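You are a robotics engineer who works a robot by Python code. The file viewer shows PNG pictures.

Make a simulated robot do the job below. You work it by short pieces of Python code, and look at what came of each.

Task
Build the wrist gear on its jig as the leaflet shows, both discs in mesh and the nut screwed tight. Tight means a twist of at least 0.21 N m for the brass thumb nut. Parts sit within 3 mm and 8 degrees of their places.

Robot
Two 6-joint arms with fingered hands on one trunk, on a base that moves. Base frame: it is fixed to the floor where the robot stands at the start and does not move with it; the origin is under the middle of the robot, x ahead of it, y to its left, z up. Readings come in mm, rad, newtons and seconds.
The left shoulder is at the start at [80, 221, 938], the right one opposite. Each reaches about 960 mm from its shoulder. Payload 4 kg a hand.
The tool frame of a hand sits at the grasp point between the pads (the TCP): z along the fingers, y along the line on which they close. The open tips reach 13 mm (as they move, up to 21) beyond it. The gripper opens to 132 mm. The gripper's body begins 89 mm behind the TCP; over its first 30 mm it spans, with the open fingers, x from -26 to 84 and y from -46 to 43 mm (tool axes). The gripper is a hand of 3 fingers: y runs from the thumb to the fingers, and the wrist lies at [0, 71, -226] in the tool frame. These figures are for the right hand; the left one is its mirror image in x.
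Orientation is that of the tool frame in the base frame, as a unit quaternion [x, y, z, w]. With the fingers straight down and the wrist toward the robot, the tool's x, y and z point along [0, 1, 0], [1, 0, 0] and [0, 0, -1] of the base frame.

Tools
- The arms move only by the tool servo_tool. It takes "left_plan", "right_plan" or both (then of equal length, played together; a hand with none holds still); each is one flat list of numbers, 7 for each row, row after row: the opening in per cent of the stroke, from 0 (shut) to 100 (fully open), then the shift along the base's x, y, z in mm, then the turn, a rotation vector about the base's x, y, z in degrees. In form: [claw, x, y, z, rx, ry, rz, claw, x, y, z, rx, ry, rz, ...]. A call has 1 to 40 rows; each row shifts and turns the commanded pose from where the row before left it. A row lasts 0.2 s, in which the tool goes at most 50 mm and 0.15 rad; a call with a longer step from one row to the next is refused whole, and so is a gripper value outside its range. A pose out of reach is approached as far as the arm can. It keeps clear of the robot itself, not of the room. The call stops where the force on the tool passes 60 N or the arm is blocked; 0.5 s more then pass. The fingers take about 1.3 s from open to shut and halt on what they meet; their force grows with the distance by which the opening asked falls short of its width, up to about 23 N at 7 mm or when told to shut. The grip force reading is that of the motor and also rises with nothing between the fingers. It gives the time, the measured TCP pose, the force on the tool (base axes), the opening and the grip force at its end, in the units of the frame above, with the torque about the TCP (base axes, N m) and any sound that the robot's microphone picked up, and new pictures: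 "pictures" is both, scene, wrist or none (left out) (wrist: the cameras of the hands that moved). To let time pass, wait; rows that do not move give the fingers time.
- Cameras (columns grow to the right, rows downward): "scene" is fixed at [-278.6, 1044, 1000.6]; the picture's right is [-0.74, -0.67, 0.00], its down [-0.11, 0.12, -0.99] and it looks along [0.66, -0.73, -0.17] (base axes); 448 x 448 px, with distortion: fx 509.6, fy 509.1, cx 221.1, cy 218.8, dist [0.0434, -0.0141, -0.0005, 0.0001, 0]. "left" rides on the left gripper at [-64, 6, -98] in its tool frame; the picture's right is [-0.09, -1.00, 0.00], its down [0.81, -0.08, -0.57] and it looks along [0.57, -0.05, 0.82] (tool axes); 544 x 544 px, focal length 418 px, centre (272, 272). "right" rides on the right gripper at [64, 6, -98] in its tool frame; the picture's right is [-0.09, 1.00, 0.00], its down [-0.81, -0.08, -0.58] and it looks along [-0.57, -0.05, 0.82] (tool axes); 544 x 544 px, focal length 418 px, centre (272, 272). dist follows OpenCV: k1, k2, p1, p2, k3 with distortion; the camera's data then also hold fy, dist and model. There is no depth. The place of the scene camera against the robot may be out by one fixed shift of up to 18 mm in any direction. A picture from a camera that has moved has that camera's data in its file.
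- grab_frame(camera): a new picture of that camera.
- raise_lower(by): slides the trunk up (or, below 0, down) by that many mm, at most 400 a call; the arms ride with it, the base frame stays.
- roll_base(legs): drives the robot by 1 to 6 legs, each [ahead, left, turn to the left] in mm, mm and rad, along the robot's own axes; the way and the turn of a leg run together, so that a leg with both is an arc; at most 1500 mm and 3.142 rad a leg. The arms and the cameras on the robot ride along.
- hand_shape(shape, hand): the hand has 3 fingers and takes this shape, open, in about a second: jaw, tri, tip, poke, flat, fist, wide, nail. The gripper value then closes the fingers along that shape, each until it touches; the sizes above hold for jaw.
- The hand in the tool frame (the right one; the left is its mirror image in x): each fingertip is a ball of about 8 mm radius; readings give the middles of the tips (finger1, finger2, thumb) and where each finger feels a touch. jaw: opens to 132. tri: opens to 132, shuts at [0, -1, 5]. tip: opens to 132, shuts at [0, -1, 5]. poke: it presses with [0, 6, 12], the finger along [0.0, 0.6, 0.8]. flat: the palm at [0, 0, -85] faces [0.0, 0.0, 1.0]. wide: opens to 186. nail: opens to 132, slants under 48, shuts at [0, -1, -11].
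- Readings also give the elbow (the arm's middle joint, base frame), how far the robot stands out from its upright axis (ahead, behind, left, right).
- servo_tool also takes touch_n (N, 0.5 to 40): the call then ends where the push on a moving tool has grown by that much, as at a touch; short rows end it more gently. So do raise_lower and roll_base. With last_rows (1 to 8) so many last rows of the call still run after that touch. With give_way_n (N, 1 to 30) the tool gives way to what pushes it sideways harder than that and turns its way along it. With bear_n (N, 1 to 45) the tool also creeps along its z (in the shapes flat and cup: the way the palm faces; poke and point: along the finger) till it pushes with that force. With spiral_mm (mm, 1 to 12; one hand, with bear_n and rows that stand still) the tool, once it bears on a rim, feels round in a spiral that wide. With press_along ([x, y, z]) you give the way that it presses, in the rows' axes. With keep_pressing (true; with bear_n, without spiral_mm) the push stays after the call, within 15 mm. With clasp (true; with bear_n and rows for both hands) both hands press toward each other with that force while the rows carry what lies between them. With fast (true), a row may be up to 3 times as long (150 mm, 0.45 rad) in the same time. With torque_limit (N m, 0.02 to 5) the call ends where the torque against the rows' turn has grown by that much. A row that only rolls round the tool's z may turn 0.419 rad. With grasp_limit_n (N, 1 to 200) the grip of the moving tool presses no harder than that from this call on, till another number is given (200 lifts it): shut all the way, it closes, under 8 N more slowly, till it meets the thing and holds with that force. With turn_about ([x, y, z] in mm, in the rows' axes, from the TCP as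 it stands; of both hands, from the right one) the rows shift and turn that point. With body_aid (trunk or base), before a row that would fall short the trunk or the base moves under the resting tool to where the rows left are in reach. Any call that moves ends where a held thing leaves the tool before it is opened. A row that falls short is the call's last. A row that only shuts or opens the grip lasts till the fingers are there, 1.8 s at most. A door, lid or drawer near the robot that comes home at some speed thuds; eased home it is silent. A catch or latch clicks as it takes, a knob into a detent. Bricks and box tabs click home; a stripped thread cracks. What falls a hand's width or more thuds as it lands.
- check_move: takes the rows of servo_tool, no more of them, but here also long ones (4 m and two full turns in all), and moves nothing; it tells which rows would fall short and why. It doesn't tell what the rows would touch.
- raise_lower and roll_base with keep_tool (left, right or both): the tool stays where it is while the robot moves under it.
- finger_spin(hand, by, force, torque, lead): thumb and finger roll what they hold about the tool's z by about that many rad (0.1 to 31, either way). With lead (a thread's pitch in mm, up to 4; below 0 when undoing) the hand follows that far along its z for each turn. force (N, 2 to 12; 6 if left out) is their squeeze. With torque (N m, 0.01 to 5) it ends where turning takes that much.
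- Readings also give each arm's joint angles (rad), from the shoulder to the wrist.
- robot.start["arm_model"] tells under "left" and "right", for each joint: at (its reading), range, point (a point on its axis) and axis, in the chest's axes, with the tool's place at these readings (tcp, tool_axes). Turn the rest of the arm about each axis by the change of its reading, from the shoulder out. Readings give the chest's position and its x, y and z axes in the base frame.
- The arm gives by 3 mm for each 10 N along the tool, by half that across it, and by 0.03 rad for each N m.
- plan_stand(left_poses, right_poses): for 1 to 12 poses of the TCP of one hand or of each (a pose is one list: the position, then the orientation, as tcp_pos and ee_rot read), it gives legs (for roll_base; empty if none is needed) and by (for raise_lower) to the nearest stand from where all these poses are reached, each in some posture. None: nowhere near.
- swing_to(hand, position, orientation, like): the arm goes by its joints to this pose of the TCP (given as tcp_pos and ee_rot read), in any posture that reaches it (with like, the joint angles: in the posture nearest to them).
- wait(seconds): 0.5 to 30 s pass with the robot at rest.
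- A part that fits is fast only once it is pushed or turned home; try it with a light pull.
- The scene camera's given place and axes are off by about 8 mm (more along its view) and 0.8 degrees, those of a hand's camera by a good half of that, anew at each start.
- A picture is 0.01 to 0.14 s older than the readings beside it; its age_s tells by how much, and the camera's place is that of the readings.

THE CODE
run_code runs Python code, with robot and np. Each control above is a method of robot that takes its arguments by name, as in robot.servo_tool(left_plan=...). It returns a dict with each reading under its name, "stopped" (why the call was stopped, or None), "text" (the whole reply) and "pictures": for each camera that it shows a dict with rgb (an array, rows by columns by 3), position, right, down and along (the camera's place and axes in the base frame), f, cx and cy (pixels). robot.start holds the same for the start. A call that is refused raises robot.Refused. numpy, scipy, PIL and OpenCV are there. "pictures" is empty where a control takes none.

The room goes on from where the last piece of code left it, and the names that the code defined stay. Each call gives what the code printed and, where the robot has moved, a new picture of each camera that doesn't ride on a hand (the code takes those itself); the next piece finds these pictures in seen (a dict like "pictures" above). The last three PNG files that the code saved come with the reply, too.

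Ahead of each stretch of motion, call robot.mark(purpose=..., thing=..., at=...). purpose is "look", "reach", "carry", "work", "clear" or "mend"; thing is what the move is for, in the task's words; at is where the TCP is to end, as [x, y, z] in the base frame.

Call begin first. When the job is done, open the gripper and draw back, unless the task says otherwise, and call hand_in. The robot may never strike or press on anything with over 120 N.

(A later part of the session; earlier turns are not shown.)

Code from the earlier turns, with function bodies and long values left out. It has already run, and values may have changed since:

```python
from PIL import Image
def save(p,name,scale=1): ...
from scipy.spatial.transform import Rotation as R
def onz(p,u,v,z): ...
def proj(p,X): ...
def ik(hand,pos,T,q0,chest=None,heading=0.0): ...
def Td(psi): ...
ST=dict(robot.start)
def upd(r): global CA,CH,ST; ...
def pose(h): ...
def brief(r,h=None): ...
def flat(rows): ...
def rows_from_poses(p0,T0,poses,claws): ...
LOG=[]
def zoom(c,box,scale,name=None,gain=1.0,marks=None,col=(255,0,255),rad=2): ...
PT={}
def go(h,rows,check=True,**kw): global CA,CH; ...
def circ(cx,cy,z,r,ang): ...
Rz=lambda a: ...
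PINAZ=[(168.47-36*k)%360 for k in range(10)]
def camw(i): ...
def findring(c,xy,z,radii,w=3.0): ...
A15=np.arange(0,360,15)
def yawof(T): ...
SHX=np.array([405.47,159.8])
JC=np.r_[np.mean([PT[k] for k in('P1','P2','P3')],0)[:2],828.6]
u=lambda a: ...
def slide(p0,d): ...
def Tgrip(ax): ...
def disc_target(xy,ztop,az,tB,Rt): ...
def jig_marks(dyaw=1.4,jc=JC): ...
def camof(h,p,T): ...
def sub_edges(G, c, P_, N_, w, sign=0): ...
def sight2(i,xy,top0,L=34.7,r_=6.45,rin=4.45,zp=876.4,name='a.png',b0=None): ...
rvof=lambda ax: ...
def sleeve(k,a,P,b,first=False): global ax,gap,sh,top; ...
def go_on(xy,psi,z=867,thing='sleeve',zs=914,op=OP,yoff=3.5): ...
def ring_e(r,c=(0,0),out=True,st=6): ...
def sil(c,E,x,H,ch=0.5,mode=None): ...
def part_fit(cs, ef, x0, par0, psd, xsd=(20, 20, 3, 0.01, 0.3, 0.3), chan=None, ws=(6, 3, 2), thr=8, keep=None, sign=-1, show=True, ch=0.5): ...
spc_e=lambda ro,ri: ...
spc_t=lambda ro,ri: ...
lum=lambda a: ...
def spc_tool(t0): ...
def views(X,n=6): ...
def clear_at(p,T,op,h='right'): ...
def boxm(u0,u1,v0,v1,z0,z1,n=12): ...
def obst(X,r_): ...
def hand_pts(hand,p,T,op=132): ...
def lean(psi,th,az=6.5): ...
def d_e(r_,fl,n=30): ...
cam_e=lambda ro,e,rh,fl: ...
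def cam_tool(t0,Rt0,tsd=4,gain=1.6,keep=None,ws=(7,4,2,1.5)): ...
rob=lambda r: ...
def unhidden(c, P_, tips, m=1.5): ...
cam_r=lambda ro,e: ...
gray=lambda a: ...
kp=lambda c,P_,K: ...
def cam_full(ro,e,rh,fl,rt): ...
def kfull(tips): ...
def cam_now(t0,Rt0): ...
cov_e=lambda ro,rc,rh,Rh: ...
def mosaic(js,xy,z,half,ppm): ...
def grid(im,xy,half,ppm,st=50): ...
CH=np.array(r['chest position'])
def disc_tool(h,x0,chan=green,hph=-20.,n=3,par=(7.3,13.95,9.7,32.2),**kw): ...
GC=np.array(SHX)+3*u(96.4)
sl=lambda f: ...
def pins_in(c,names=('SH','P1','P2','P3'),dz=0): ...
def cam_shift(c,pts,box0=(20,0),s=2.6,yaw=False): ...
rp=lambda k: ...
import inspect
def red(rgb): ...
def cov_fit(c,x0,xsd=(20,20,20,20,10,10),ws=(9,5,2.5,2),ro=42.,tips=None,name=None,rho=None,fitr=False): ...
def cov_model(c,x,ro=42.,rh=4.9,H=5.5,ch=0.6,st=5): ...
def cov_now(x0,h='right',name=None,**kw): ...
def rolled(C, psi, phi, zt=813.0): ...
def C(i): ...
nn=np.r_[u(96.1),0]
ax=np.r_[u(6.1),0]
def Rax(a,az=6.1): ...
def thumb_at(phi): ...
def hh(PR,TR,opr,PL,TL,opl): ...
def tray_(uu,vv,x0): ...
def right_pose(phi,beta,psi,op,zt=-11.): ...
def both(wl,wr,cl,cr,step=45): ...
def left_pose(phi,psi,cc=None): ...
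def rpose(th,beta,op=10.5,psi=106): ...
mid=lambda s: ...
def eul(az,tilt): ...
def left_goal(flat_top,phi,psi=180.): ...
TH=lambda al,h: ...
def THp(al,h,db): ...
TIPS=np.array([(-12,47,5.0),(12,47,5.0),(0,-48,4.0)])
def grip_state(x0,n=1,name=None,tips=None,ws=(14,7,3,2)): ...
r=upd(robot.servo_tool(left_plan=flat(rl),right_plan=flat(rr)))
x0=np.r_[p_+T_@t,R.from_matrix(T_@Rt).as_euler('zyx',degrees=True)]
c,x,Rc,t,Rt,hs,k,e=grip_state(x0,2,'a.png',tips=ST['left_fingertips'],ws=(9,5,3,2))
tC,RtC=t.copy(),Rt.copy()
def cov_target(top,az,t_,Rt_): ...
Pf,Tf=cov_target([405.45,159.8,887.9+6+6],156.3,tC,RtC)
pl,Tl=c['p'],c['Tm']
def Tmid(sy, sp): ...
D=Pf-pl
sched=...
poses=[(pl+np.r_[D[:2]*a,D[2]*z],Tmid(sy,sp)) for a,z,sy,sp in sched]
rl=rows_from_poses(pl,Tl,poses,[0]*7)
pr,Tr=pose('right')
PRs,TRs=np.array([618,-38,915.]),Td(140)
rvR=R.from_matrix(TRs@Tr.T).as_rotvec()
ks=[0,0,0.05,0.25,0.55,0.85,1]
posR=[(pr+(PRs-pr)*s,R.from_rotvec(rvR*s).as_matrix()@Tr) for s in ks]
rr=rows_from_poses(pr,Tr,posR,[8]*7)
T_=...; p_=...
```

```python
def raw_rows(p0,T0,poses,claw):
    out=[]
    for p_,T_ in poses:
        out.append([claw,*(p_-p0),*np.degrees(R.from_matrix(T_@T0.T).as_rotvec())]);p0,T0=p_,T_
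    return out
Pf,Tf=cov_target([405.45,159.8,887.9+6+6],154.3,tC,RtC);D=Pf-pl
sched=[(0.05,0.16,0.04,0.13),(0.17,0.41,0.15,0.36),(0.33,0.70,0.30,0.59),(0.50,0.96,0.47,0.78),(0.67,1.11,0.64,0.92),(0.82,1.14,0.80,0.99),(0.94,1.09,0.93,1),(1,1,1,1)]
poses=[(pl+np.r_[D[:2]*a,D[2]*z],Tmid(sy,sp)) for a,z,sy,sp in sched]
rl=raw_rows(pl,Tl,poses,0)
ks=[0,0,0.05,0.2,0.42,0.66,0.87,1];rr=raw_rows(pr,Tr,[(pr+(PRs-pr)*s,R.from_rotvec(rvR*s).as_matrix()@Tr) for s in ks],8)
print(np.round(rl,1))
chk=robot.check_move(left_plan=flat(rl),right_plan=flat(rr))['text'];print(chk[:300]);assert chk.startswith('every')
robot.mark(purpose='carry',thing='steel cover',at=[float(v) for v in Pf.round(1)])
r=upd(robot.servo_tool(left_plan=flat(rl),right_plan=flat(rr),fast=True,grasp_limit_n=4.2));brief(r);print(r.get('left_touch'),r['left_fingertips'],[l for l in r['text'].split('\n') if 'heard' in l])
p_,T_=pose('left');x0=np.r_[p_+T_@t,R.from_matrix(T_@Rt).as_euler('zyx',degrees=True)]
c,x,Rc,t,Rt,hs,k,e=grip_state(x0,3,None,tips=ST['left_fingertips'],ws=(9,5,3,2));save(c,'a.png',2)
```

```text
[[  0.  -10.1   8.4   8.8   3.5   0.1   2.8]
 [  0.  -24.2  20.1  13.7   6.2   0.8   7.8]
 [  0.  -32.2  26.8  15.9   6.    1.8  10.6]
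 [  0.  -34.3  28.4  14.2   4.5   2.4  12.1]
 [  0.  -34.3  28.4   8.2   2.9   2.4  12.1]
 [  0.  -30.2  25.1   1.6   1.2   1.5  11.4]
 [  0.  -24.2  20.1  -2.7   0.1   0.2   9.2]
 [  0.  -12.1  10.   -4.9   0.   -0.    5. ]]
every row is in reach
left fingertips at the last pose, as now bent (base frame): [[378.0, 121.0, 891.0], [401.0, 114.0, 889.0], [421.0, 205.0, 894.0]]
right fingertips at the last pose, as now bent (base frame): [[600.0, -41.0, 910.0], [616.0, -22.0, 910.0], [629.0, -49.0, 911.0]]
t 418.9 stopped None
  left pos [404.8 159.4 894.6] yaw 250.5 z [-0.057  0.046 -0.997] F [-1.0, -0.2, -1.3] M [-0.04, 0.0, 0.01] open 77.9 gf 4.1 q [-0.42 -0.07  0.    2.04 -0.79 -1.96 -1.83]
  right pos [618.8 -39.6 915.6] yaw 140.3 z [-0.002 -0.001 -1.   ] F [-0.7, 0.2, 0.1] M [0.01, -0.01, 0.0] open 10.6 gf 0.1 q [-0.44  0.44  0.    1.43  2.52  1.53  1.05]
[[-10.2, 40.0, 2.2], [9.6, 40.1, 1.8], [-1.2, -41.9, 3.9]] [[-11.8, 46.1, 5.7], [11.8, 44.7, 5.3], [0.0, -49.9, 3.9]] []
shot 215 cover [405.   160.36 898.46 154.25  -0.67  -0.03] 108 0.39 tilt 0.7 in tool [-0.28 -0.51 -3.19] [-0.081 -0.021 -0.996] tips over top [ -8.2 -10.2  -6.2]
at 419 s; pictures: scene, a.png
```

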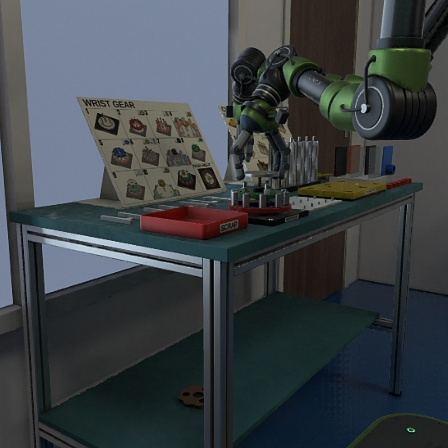

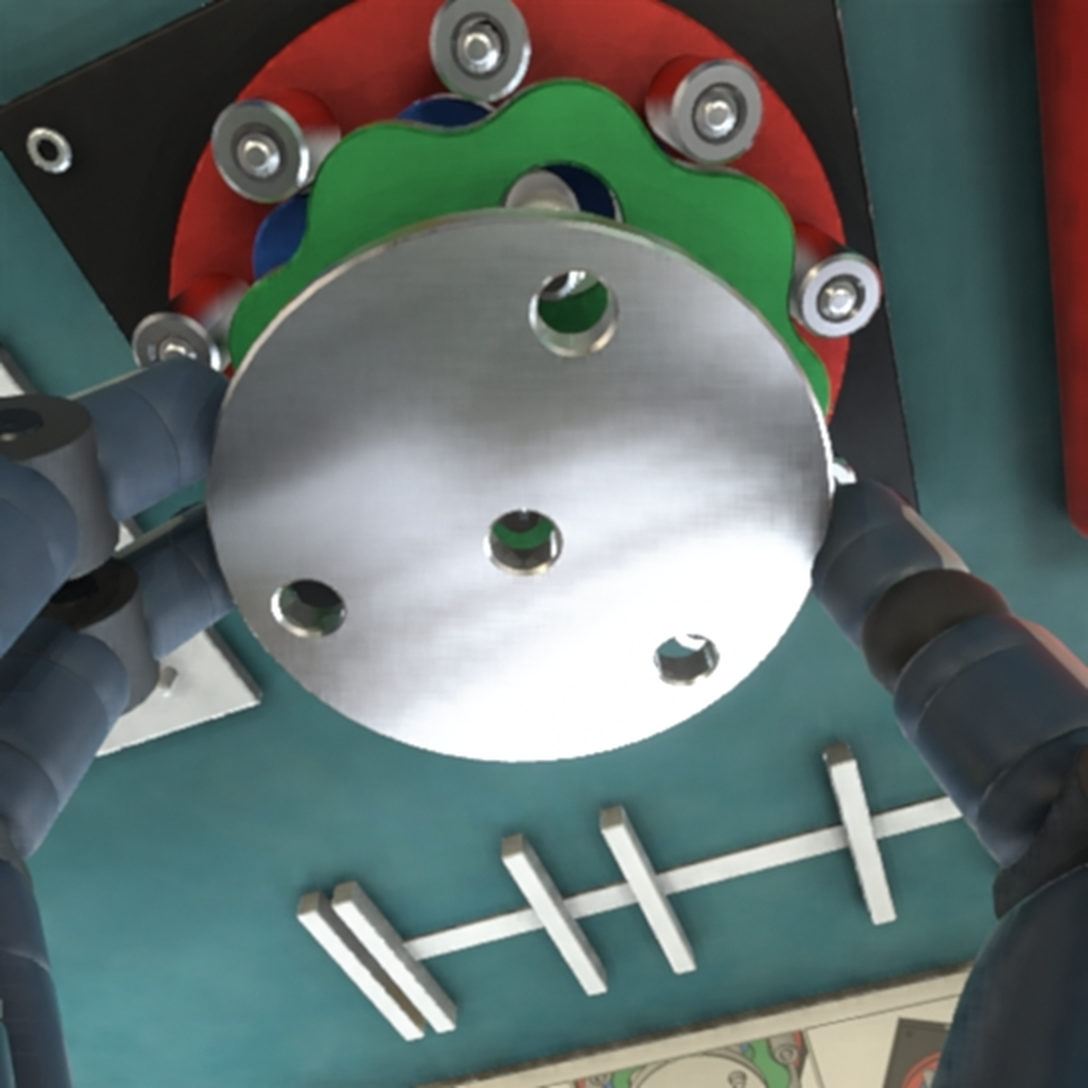

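```python
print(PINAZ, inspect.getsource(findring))
mk=proj(c,jig_marks())
a=zoom(c,(50,0,460,200),2.6,None,marks=mk,rad=1);b=zoom(c,(50,0,460,200),2.6)
Image.fromarray(np.vstack([a,b])).save('a.png')
for k_ in (PINAZ.keys() if isinstance(PINAZ,dict) else range(10)): print(k_,proj(c,rp(k_))[0].round(1))
```

```text
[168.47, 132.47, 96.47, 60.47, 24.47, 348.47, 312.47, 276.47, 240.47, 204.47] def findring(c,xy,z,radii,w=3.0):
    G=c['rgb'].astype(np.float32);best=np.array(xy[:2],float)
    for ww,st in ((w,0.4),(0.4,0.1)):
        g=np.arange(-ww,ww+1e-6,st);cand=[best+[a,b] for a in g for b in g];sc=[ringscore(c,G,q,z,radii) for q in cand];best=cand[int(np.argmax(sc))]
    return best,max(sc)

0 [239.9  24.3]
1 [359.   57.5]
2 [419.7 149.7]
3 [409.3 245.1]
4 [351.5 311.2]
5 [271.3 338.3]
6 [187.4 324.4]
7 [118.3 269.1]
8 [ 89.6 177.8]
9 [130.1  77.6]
at 419 s; pictures: a.png
```

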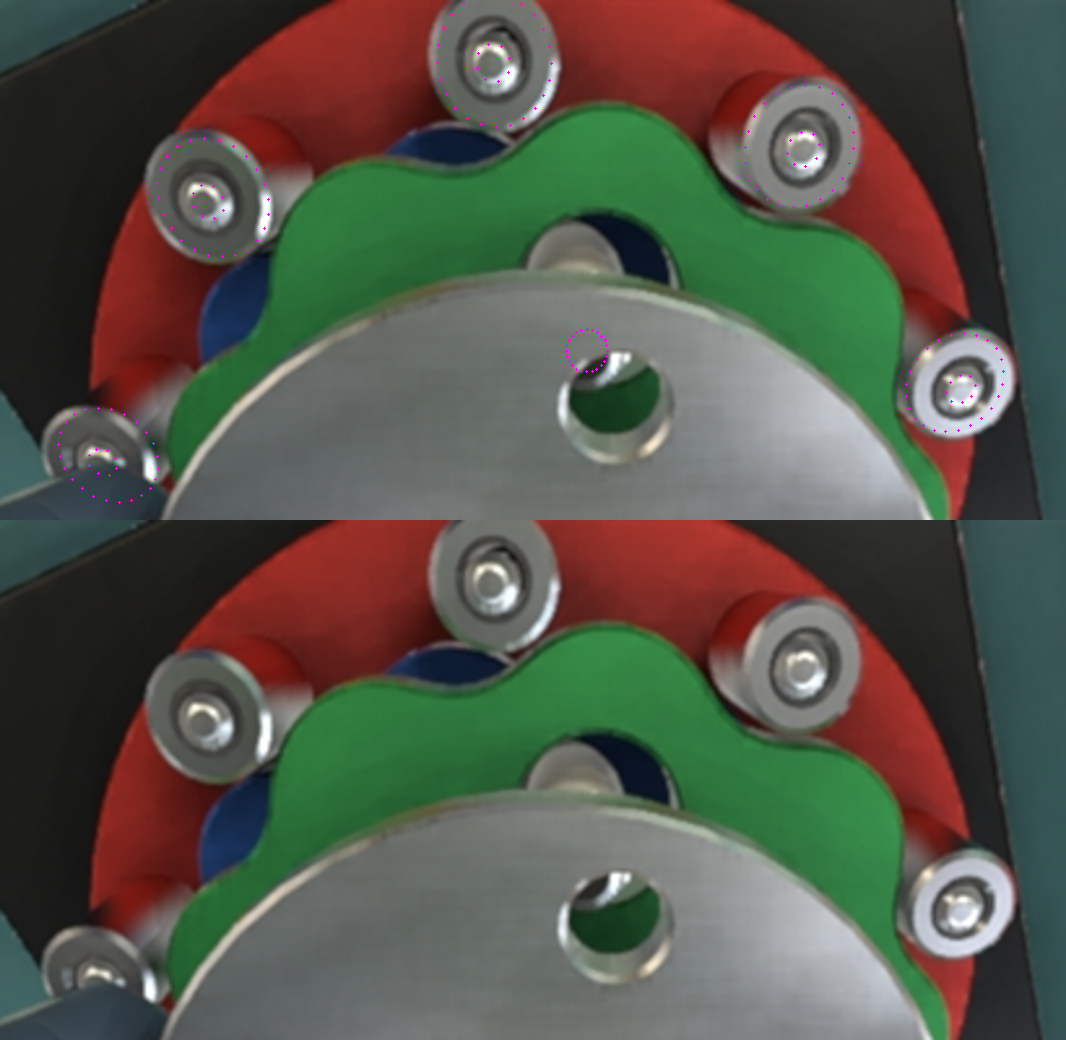

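```python
sh=cam_shift(c,[(rp(0),(490,60)),(rp(1),(803,147)),(rp(2),(960,392)),(rp(9),(203,200)),(rp(8),(99,459))],box0=(50,0),s=2.6)
mk=np.concatenate([circ(*(np.array(SHX)+sh[:2]),887.9+sh[2],2.9,A15),circ(*x[:2],x[2]-0.1,4.5,A15),circ(*x[:2],x[2]-6,4.5,A15)])
a=zoom(c,(232,240,292,300),9,None,marks=proj(c,mk),rad=1,gain=1.2);b=zoom(c,(232,240,292,300),9,gain=1.2)
mk=np.concatenate([circ(*(PT['P2'][:2]+sh[:2]),876.4+sh[2],2.0,A15)])
a2=zoom(c,(257,125,317,185),9,None,marks=proj(c,mk),rad=1,gain=1.2);b2=zoom(c,(257,125,317,185),9,gain=1.2)
Image.fromarray(np.vstack([np.hstack([a,b]),np.hstack([a2,b2])])).save('a.png')
print('cover minus shaft',(x[:2]-SHX-sh[:2]).round(2),'bottom over shaft top',x[2]-6-887.9-sh[2], PT)
```

```text
jig appears shifted by [-0.34 -0.24  0.6 ] res 1.41
cover minus shaft [-0.13  0.8 ] bottom over shaft top 3.952128064745092 {'sA': array([327.95337071, 220.98587061, 813.87117185]), 'sB': array([467.25279636, 236.47600349, 813.69887991]), 'sC': array([482.75196038,  97.63450988, 813.51403895]), 'sD': array([343.49500469,  81.94196042, 813.59734811]), 'P1': array([431.37555425, 178.65410956, 876.30713441]), 'P2': array([376.17532352, 172.4417131 , 876.39416671]), 'jB': array([475.54730406, 247.88861006, 811.23643207]), 'jC': array([492.67815876,  89.0445018 , 811.25965785]), 'slv1': array([474.34881745,  36.11569974, 840.55405019]), 'cov': array([609.849123  , -65.65500746, 806.82163106]), 'spc': array([652.98210282,  46.4730742 , 816.39776724]), 'lfR': array([ 739.17924758, -113.2107002 ,  805.03145025]), 'lfL': array([699.34357829, 304.7350804 , 805.05502542]), 'blue': array([754.44378975, 405.96821081, 808.5741278 ]), 'n10': array([753.88903968, 191.20455003, 879.53289618]), 'n9': array([742.4417203 , 293.7321993 , 880.53037714]), 'nut10': array([740.08424932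, 147.55848178, 851.68422254]), 'nut11': array([759.47621374,  47.81633403, 868.43876559]), 'nut12': array([755.79283942, -53.19984592, 844.17233343]), 'r0': array([ 809.99849312, -250.82047047,  839.39483157]), 'r1': array([ 779.15766756, -233.09886642,  837.20916402]), 'r2': array([ 764.36520555, -200.86329597,  838.20402009]), 'r3': array([ 771.66020839, -165.7131987 ,  837.59793912]), 'r4': array([ 798.16842213, -141.26883046,  837.23421899]), 'r5': array([ 833.60124961, -137.61983486,  837.47594429]), 'r6': array([ 864.53797684, -155.32039991,  837.49481646]), 'r7': array([ 879.59521801, -187.71611691,  837.25621086]), 'r8': array([ 872.66607505, -222.63411098,  836.62016349]), 'r9': array([ 845.81592697, -246.78389016,  837.75018271]), 'st': array([931.19115576, -94.5849564 , 801.33030569]), 'cov2': array([610.81332291, -62.57201973, 805.90036727]), 'grn': array([609.01876481, 253.16814381, 817.16279376]), 'q0': array([565.20027415, -20.5954182 , 841.81295318]), 'q1': array([599.97885633, -11.26141791, 844.37422548]), 'q2': array([633.12901144, -24.4604624 , 846.97878736]), 'q3': array([652.14471731, -54.44970817, 847.68697277]), 'q4': array([650.8064765 , -90.27649258, 845.60331264]), 'q9': array([542.50337302, -48.01834794, 838.8734029 ]), 'P3': array([408.95746294, 127.5519793 , 876.48523661]), 'SH': array([405.38342484, 159.66927312, 887.99084195]), 'w0': array([367.62983022, 201.34259873, 876.19462086]), 'w1': array([399.87159282, 216.7925119 , 876.31489814]), 'w2': array([434.96911616, 209.70441867, 876.19360091]), 'w3': array([459.18460717, 183.52132444, 875.92102392]), 'v1': array([366.40692251, 202.9377776 , 858.15361364]), 'v2': array([399.04678499, 217.42916831, 858.43565619]), 'v3': array([434.16826354, 210.3638053 , 858.23590151]), 'v4': array([458.0968193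 , 183.84709587, 858.09084065]), 'R6': array([375.24286175, -30.28109132, 833.15201714]), 'R7': array([434.06465428, -26.51295247, 834.69650437]), 'R8': array([405.66307328, -16.42686035, 832.48207838]), 'R9': array([405.75281777,  23.88334106, 832.60423124]), 'slv2': array([479.11629129,  -3.7401463 , 840.59417637]), 'v5': array([462.00506672, 148.07661541, 858.15822783]), 'v6': array([444.36155029, 116.84477016, 858.20460848]), 'v7': array([411.74511302, 102.38882777, 857.73232032]), 'v8': array([376.25428812, 109.63878082, 857.60719062]), 'v9': array([352.34788892, 136.06191085, 858.05503472]), 'v0': array([348.59130211, 171.70280303, 858.2822192 ]), 'tr1': array([492.30482101,  56.02722094, 805.1833249 ]), 'tr2': array([353.3016087 ,  39.07013361, 806.97602929]), 'u7': array([413.24047177, 101.25051   , 857.07875884]), 'u6': array([445.58916646, 116.92936718, 857.0342974 ]), 'u5': array([462.46264293, 148.25939233, 858.07371423]), 'u4': array([458.20356609, 183.75748772, 858.43761972]), 'u8': array([377.98246376, 107.42500808, 858.1374502 ]), 'u9': array([353.14501722, 133.68998266, 857.92635933]), 'u2': array([397.58405972, 216.23109878, 858.76683945]), 'u0': array([368.69846652, 374.24283493, 987.54578811]), 'u1': array([365.6265033 , 200.74718633, 858.6400776 ]), 'u3': array([432.74323348, 210.22879686, 858.76982287])}
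at 419 s; pictures: a.png
```

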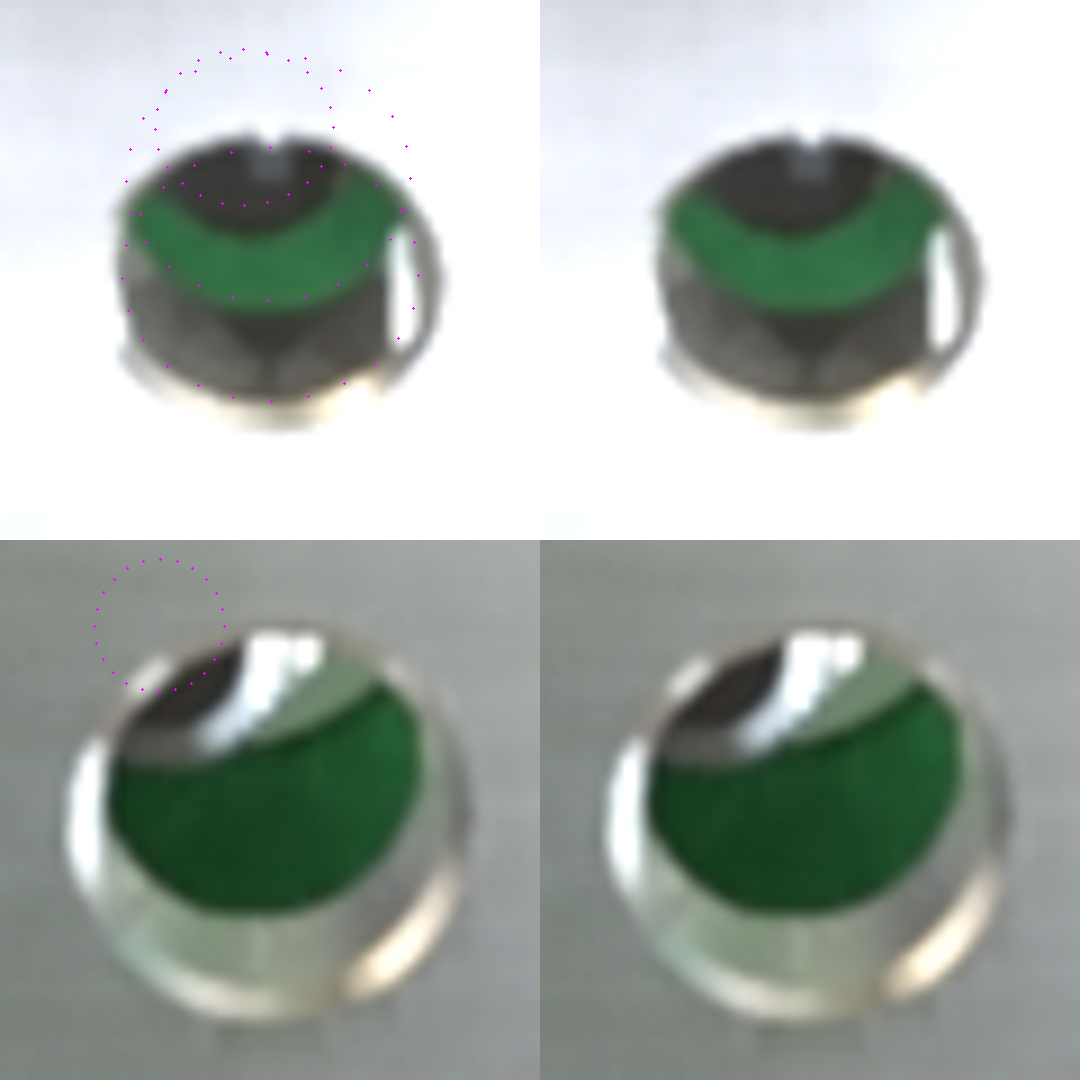

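```python
def cov_rows(c,x,Rc,dtop,daz,level=True,n=1,claw=0):
    v=np.cross(Rc[:,2],[0,0,1.]) if level else np.zeros(3)
    dR=Rz(daz)@R.from_rotvec(v).as_matrix();dp=x[:3]+dtop+dR@(c['p']-x[:3])-c['p']
    return [[claw,*(dp/n),*(np.degrees(R.from_matrix(dR).as_rotvec())/n)]]*n
def relook(nm=None,n=3):
    p_,T_=pose('left');x0=np.r_[p_+T_@t,R.from_matrix(T_@Rt).as_euler('zyx',degrees=True)]
    return grip_state(x0,n,None,tips=ST['left_fingertips'],ws=(7,4,2.5,2))
robot.mark(purpose='carry',thing='steel cover',at=[405.2,158.7,875])
r=go('left',cov_rows(c,x,Rc,np.array([0.3,-0.85,-3.8]),1.0))
c,x,Rc,t,Rt,hs,k,e=relook()
mk=proj(c,jig_marks())
a=zoom(c,(50,0,460,200),2.6)
mk=np.concatenate([circ(*(np.array(SHX)+sh[:2]),887.9+sh[2],2.9,A15)])
a2=zoom(c,(232,240,291.3,299.3),9,None,marks=proj(c,mk),rad=1,gain=1.2);b2=zoom(c,(232,240,291.3,299.3),9,gain=1.2)
bb=np.hstack([a2,b2]);Image.fromarray(np.vstack([a[:,:bb.shape[1]],bb[:,:a.shape[1]]])).save('a.png')
```

```text
t 419.6 stopped None
  left pos [405.7 159.7 892.6] yaw 251.5 z [-0.073  0.046 -0.996] F [-0.3, -0.1, -1.1] M [-0.01, 0.0, -0.04] open 77.9 gf 4.4 q [-0.42 -0.06  0.    2.02 -0.79 -1.98 -1.82]
   ['left_touch: [[-11.6, 39.5, 2.4], [9.7, 40.0, 2.2], [-0.8, -41.3, 4.0]]']
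shot 216 cover [405.38 160.14 895.36 155.27   0.23   0.01] 109 0.44 tilt 0.2 in tool [-0.31 -0.53 -3.28] [-0.079 -0.022 -0.997] tips over top [ -8.4 -10.3  -6.2]
at 420 s; pictures: scene, a.png
```

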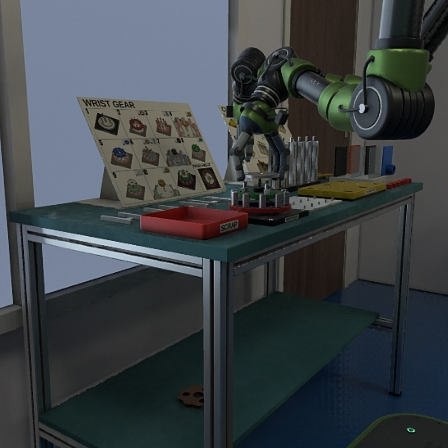

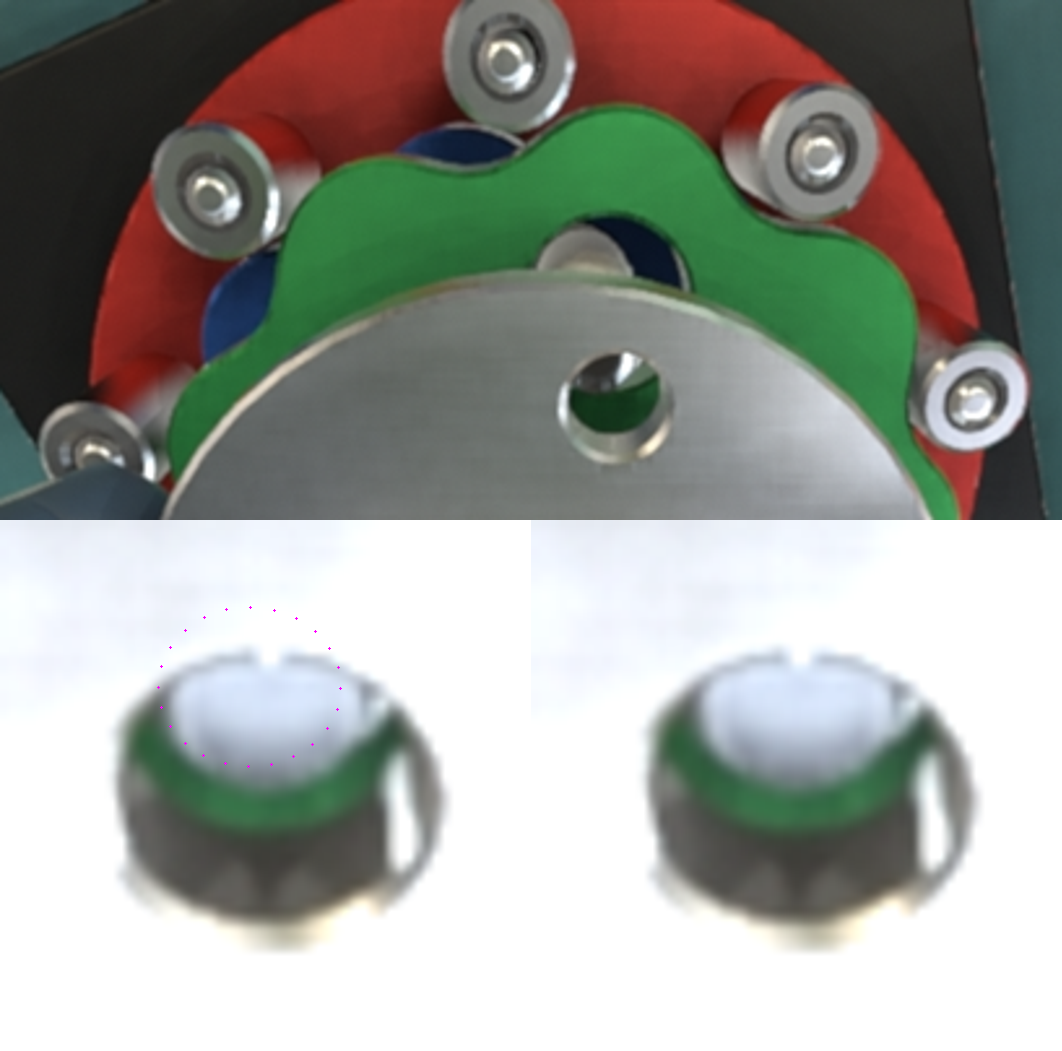

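```python
sh=cam_shift(c,[(rp(0),(505,60)),(rp(1),(817,155)),(rp(2),(973,402)),(rp(9),(210,195)),(rp(8),(98,458))],box0=(50,0),s=2.6)
uvs=np.array([232+264/9,240+(703.5-520)/9])
for dz in (0,0.6,1.2,1.8): print(dz,(onz(c,*uvs,887.9+dz)[:2]-x[:2]).round(2))
print('by rollers',(SHX+sh[:2]-x[:2]).round(2),x[2]-6-887.9-sh[2])
uvh=np.array([232+264/9,240+(712-520)/9]);print('hole check',(onz(c,*uvh,x[2]-5.4)[:2]-x[:2]).round(2))
```

```text
jig appears shifted by [-0.33  0.06 -0.23] res 0.48
0 [ 0.74 -0.36]
0.6 [ 0.42 -0.28]
1.2 [ 0.09 -0.2 ]
1.8 [-0.24 -0.13]
by rollers [-0.24 -0.28] 1.6922015755464772
hole check [-0.08 -0.17]
at 420 s; pictures: none, as the robot has not moved
```

```python
rows=[[0,0.3,-0.25,-1.5,0,0,0],[0,0,0,-2.5,0,0,0],[0,0,0,-3,0,0,0.3],[0,0,0,-3.5,0,0,0.6]]
r=go('left',rows,touch_n=3.5)
c,x,Rc,t,Rt,hs,k,e=relook();save(c,'a.png',2)
```

```text
t 420.9 stopped None
  left pos [405.9 159.5 882.2] yaw 252.2 z [-0.076  0.044 -0.996] F [-0.3, -0.8, -0.8] M [0.0, 0.02, 0.01] open 77.9 gf 4.0 q [-0.41 -0.06  0.    1.99 -0.78 -1.96 -1.79]
   ['left_touch: [[-11.2, 40.1, 2.9], [10.2, 39.7, 2.0], [-1.3, -42.2, 4.2]]']
shot 217 cover [406.8  159.93 885.06 156.01   0.31  -0.17] 109 0.41 tilt 0.4 in tool [-0.22 -0.63 -3.14] [-0.082 -0.024 -0.996] tips over top [ -8.3 -10.2  -6. ]
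at 421 s; pictures: scene, a.png
```

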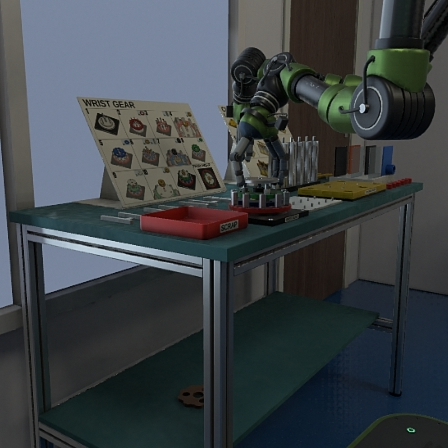

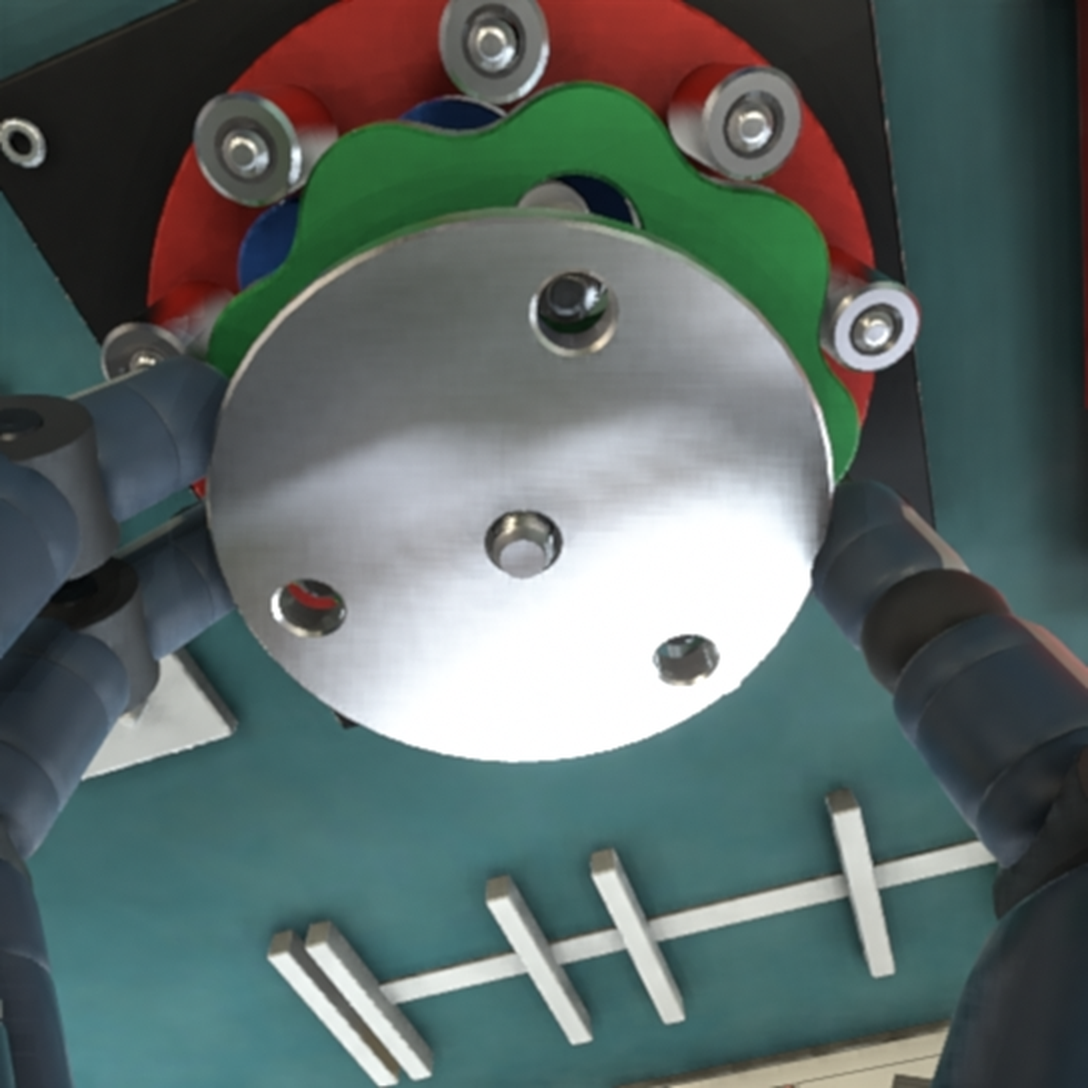

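```python
a=zoom(c,(257,125,317,185),9,gain=1.4);b=zoom(c,(232,242,292,302),9,gain=1.0);Image.fromarray(np.hstack([a,b])).save('a.png')
for dz in (0,0.6):
    Xp=onz(c,567/2,296/2,876.4+dz);Xs=onz(c,522/2,558/2,887.95+dz);hole=x[:3]+Rc@np.array([32,0,0])
    print(dz,'pin-hole',(Xp-hole)[:2].round(2),'tangential',round(float((Xp-hole)[:2]@u(246.3)),2),'shaft-hole',(Xs-x[:3])[:2].round(2),'az',np.degrees(np.arctan2(*(Xp-Xs)[1::-1])).round(2))
```

```text
0 pin-hole [ 0.26 -0.56] tangential 0.41 shaft-hole [ 0.62 -0.6 ] az 156.21
0.6 pin-hole [ 0.11 -0.56] tangential 0.47 shaft-hole [ 0.26 -0.51] az 156.2
at 421 s; pictures: a.png
```

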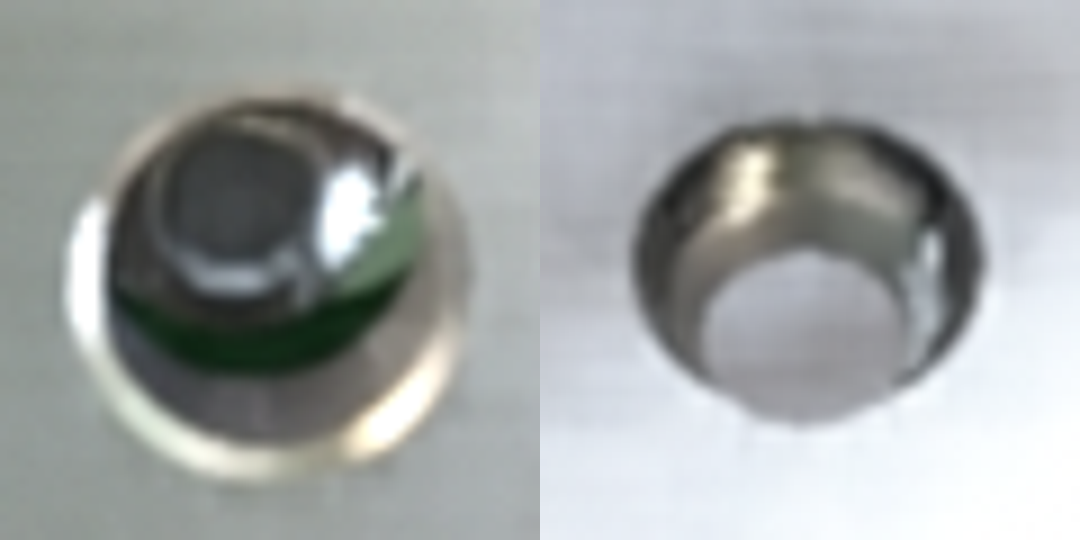

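```python
rows=[[0,0.0,-0.4,-1.8,0,0,0.2],[0,0,0,-1.7,0,0,0],[0,0,0,-1.7,0,0,0],[0,0,0,-1.5,0,0,0]]
r=go('left',rows,touch_n=3.5)
c,x,Rc,t,Rt,hs,k,e=relook();save(c,'a.png',2)
```

```text
t 422.1 stopped None
  left pos [405.5 157.9 875.8] yaw 252.4 z [-0.076  0.044 -0.996] F [-0.5, -0.1, -1.4] M [-0.02, 0.01, -0.02] open 77.9 gf 4.3 q [-0.42 -0.07  0.    1.97 -0.77 -1.95 -1.78]
   ['left_touch: [[-11.0, 39.8, 3.9], [10.9, 39.8, 2.0], [-0.6, -41.2, 4.2]]']
shot 218 cover [405.82 159.22 878.62 156.03   0.22  -0.33] 113 0.47 tilt 0.4 in tool [-0.18 -0.71 -3.05] [-0.084 -0.026 -0.996] tips over top [ -8.3 -10.3  -5.8]
at 422 s; pictures: scene, a.png
```

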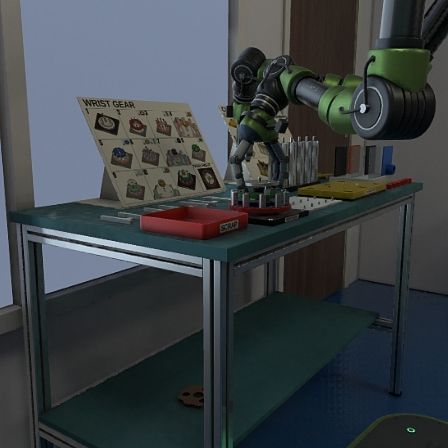

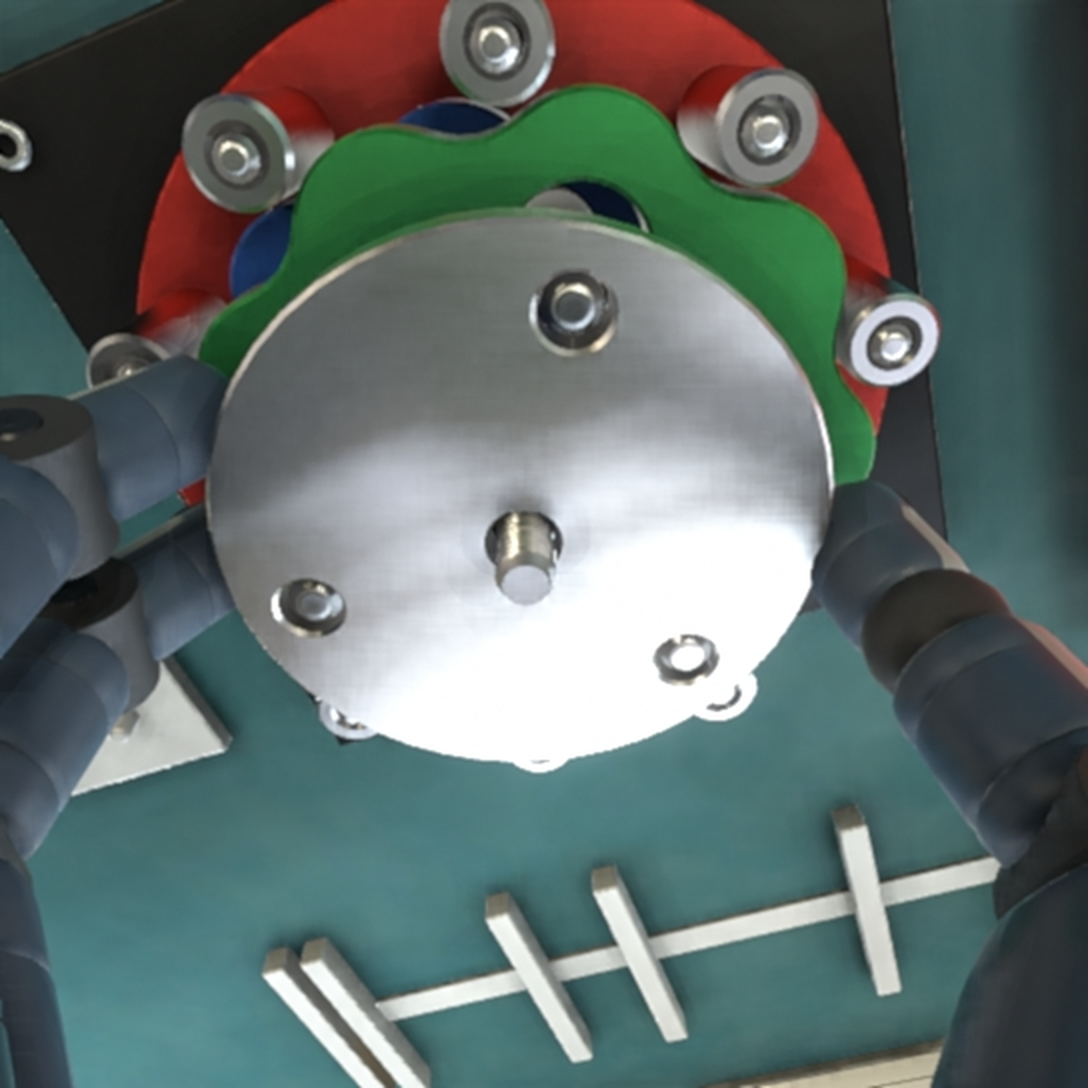

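```python
robot.mark(purpose='clear',thing='steel cover',at=[405.5,158,876])
r=go('left',[[70,0,0,0,0,0,0]],check=False)
x0=x.copy();x0[2]=870.5
c,x,Rc,t_,Rt_,hs,k,e=grip_state(x0,3,None,tips=ST['left_fingertips'],ws=(12,6,3,2));save(c,'a.png',2)
```

```text
t 423.2 stopped None
  left pos [406.1 157.4 874. ] yaw 252.4 z [-0.076  0.044 -0.996] F [0.5, 0.9, -0.1] M [-0.01, 0.02, -0.02] open 93.1 gf 0.1 q [-0.42 -0.07  0.    1.97 -0.77 -1.95 -1.77]
   ['left_mean force: [-0.09, 0.36, -0.57]', 'right_mean force: [0.01, 0.02, -0.16]']
shot 219 cover [405.22 159.58 872.59 156.46  -0.17   0.07] 116 0.24 tilt 0.2 in tool [-0.83 -0.88  1.89] [-0.089 -0.018 -0.996] tips over top [-3.  -5.1 -1.3]
at 423 s; pictures: scene, a.png
```

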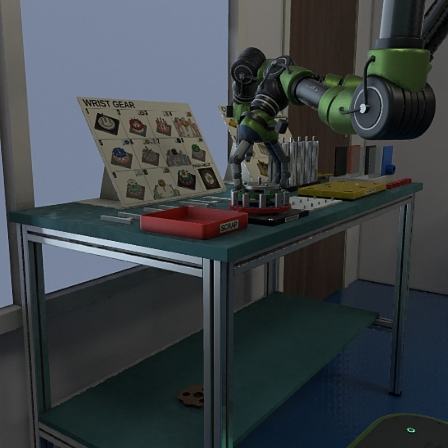

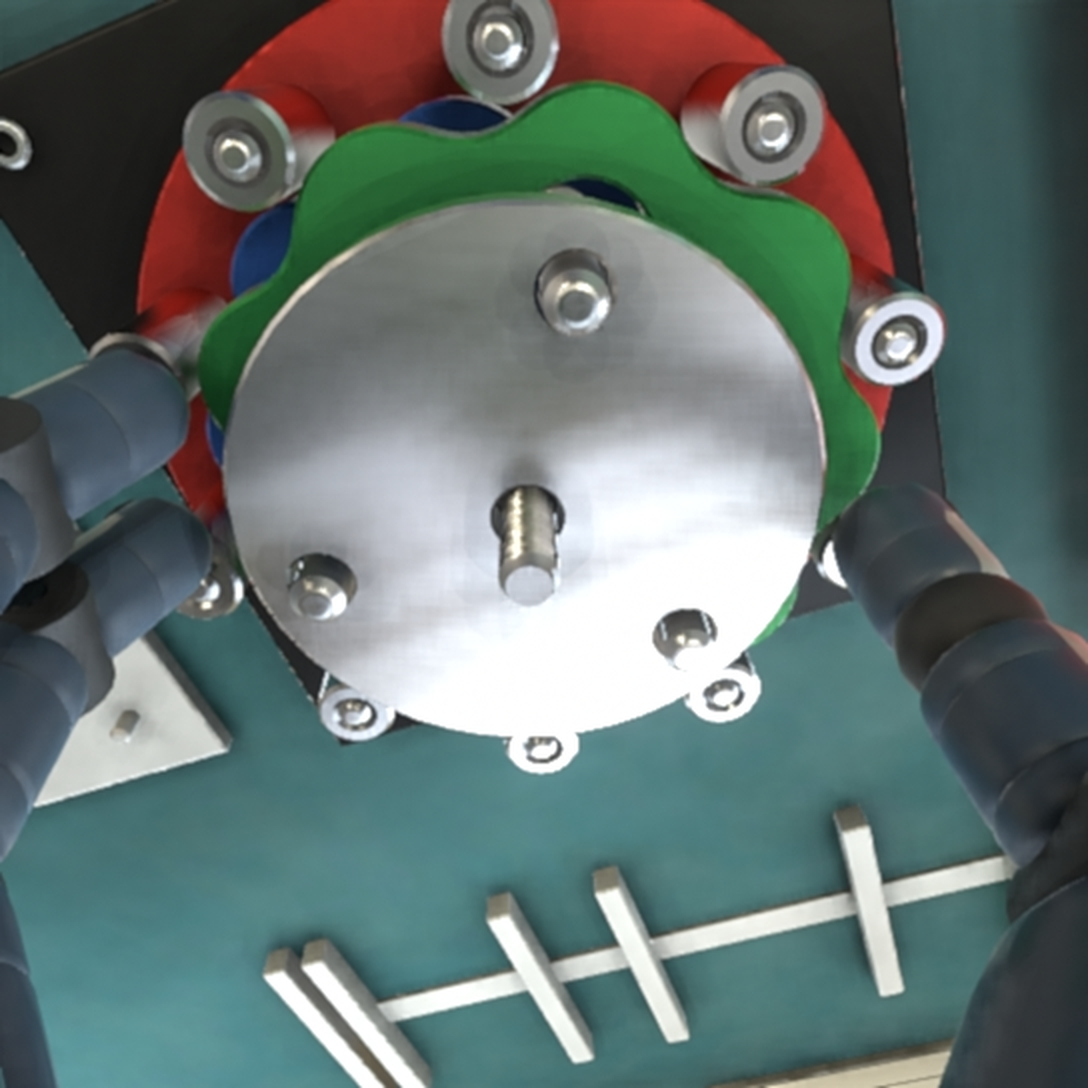

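```python
sh=cam_shift(c,[(rp(0),(499,41)),(rp(1),(771,129)),(rp(2),(897,344)),(rp(9),(236,155)),(rp(5),(543,749)),(rp(6),(353,713)),(rp(4),(724,693))],box0=(0,0),s=2)
sh2=cam_shift(c,[(PT['P2'],(575,301)),(PT['P3'],(314,601)),(np.r_[SHX,887.95],(528,585))],box0=(0,0),s=2)
print(x[2]-sh[2],x[2]-sh2[2])
x2,n,e=cov_fit(c,x,ws=(4,2.5,2),tips=ST['left_fingertips'],fitr=True,name='a.png');print(x2.round(2))
```

```text
jig appears shifted by [-0.11 -0.28 -0.02] res 1.04
jig appears shifted by [-0.23 -0.23  0.92] res 1.66
872.6098651112026 871.6712026713393
[405.24 159.58 872.56 156.47  -0.12   0.06   5.11  42.02]
at 423 s; pictures: a.png
```

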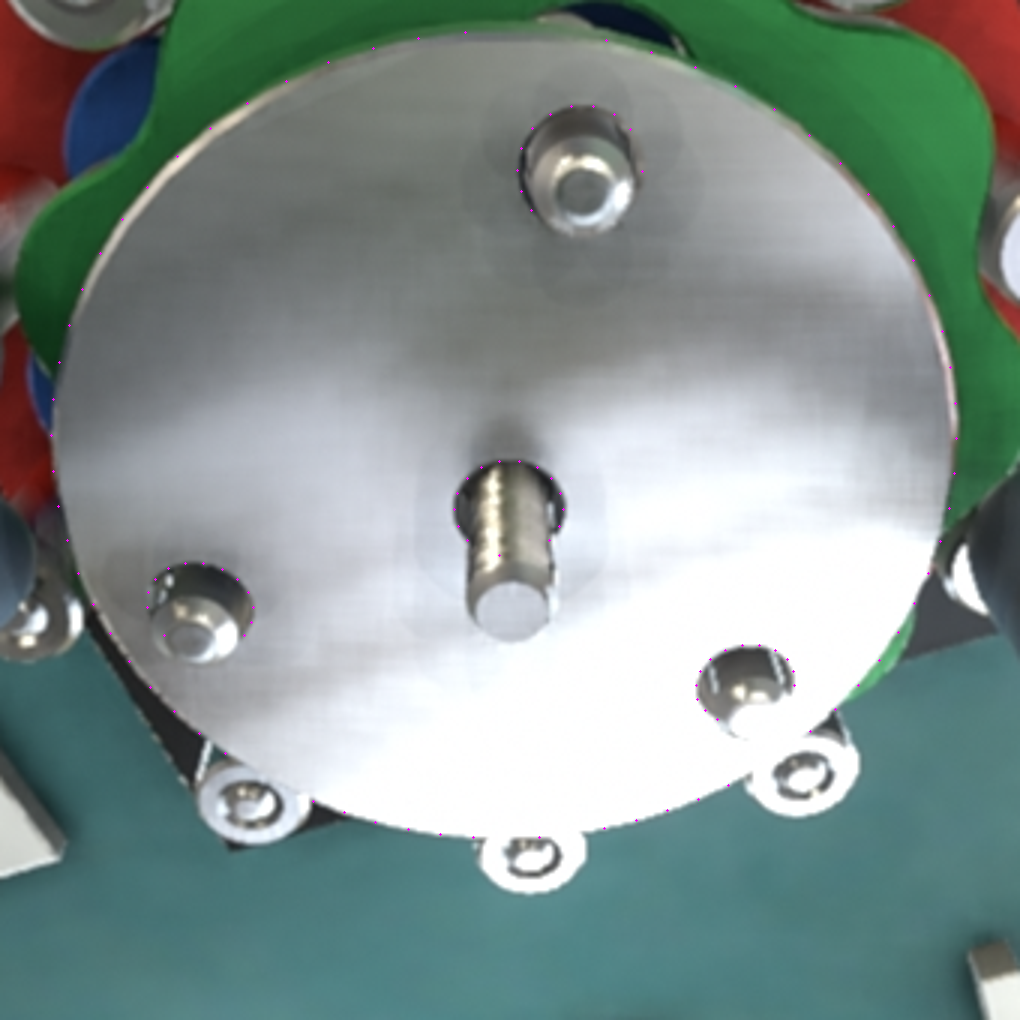

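```python
for j in range(181,186): print(j,LOG[j].get('hand'),np.round(LOG[j].get('tcp',[0,0,0])))
c2=camw(182)
# shaft top seen in that picture gives the picture's own shift
sh3=cam_shift(c2,[(PT['P2'],(379,369)),(PT['P1'],(727,587)),(PT['P3'],(379,700)),(np.r_[SHX,887.95],(492,624))],box0=(0,0),s=2)
ims=[]
for z in (864.5,866.0):
    mk=np.concatenate([circ(*(SHX+sh3[:2]),z+sh3[2],6.6,A15),circ(*(PT['P2'][:2]+sh3[:2]),z+sh3[2],6.6,A15),circ(*(PT['P1'][:2]+sh3[:2]),z+sh3[2],6.6,A15),circ(*(np.array(GC)+sh3[:2]),z+sh3[2],13.3,A15)])
    ims.append(zoom(c2,(160,130,390,300),4.4,marks=proj(c2,mk),rad=1,gain=1.3))
Image.fromarray(np.vstack(ims)).save('a.png')
```

```text
181 left [406. 164. 873.]
182 left [406. 164. 871.]
183 right [612. -64. 860.]
184 left [ 395.  356. 1004.]
185 right [609. -62. 823.]
jig appears shifted by [ 0.33 -0.94 -0.52] res 0.96
at 423 s; pictures: a.png
```

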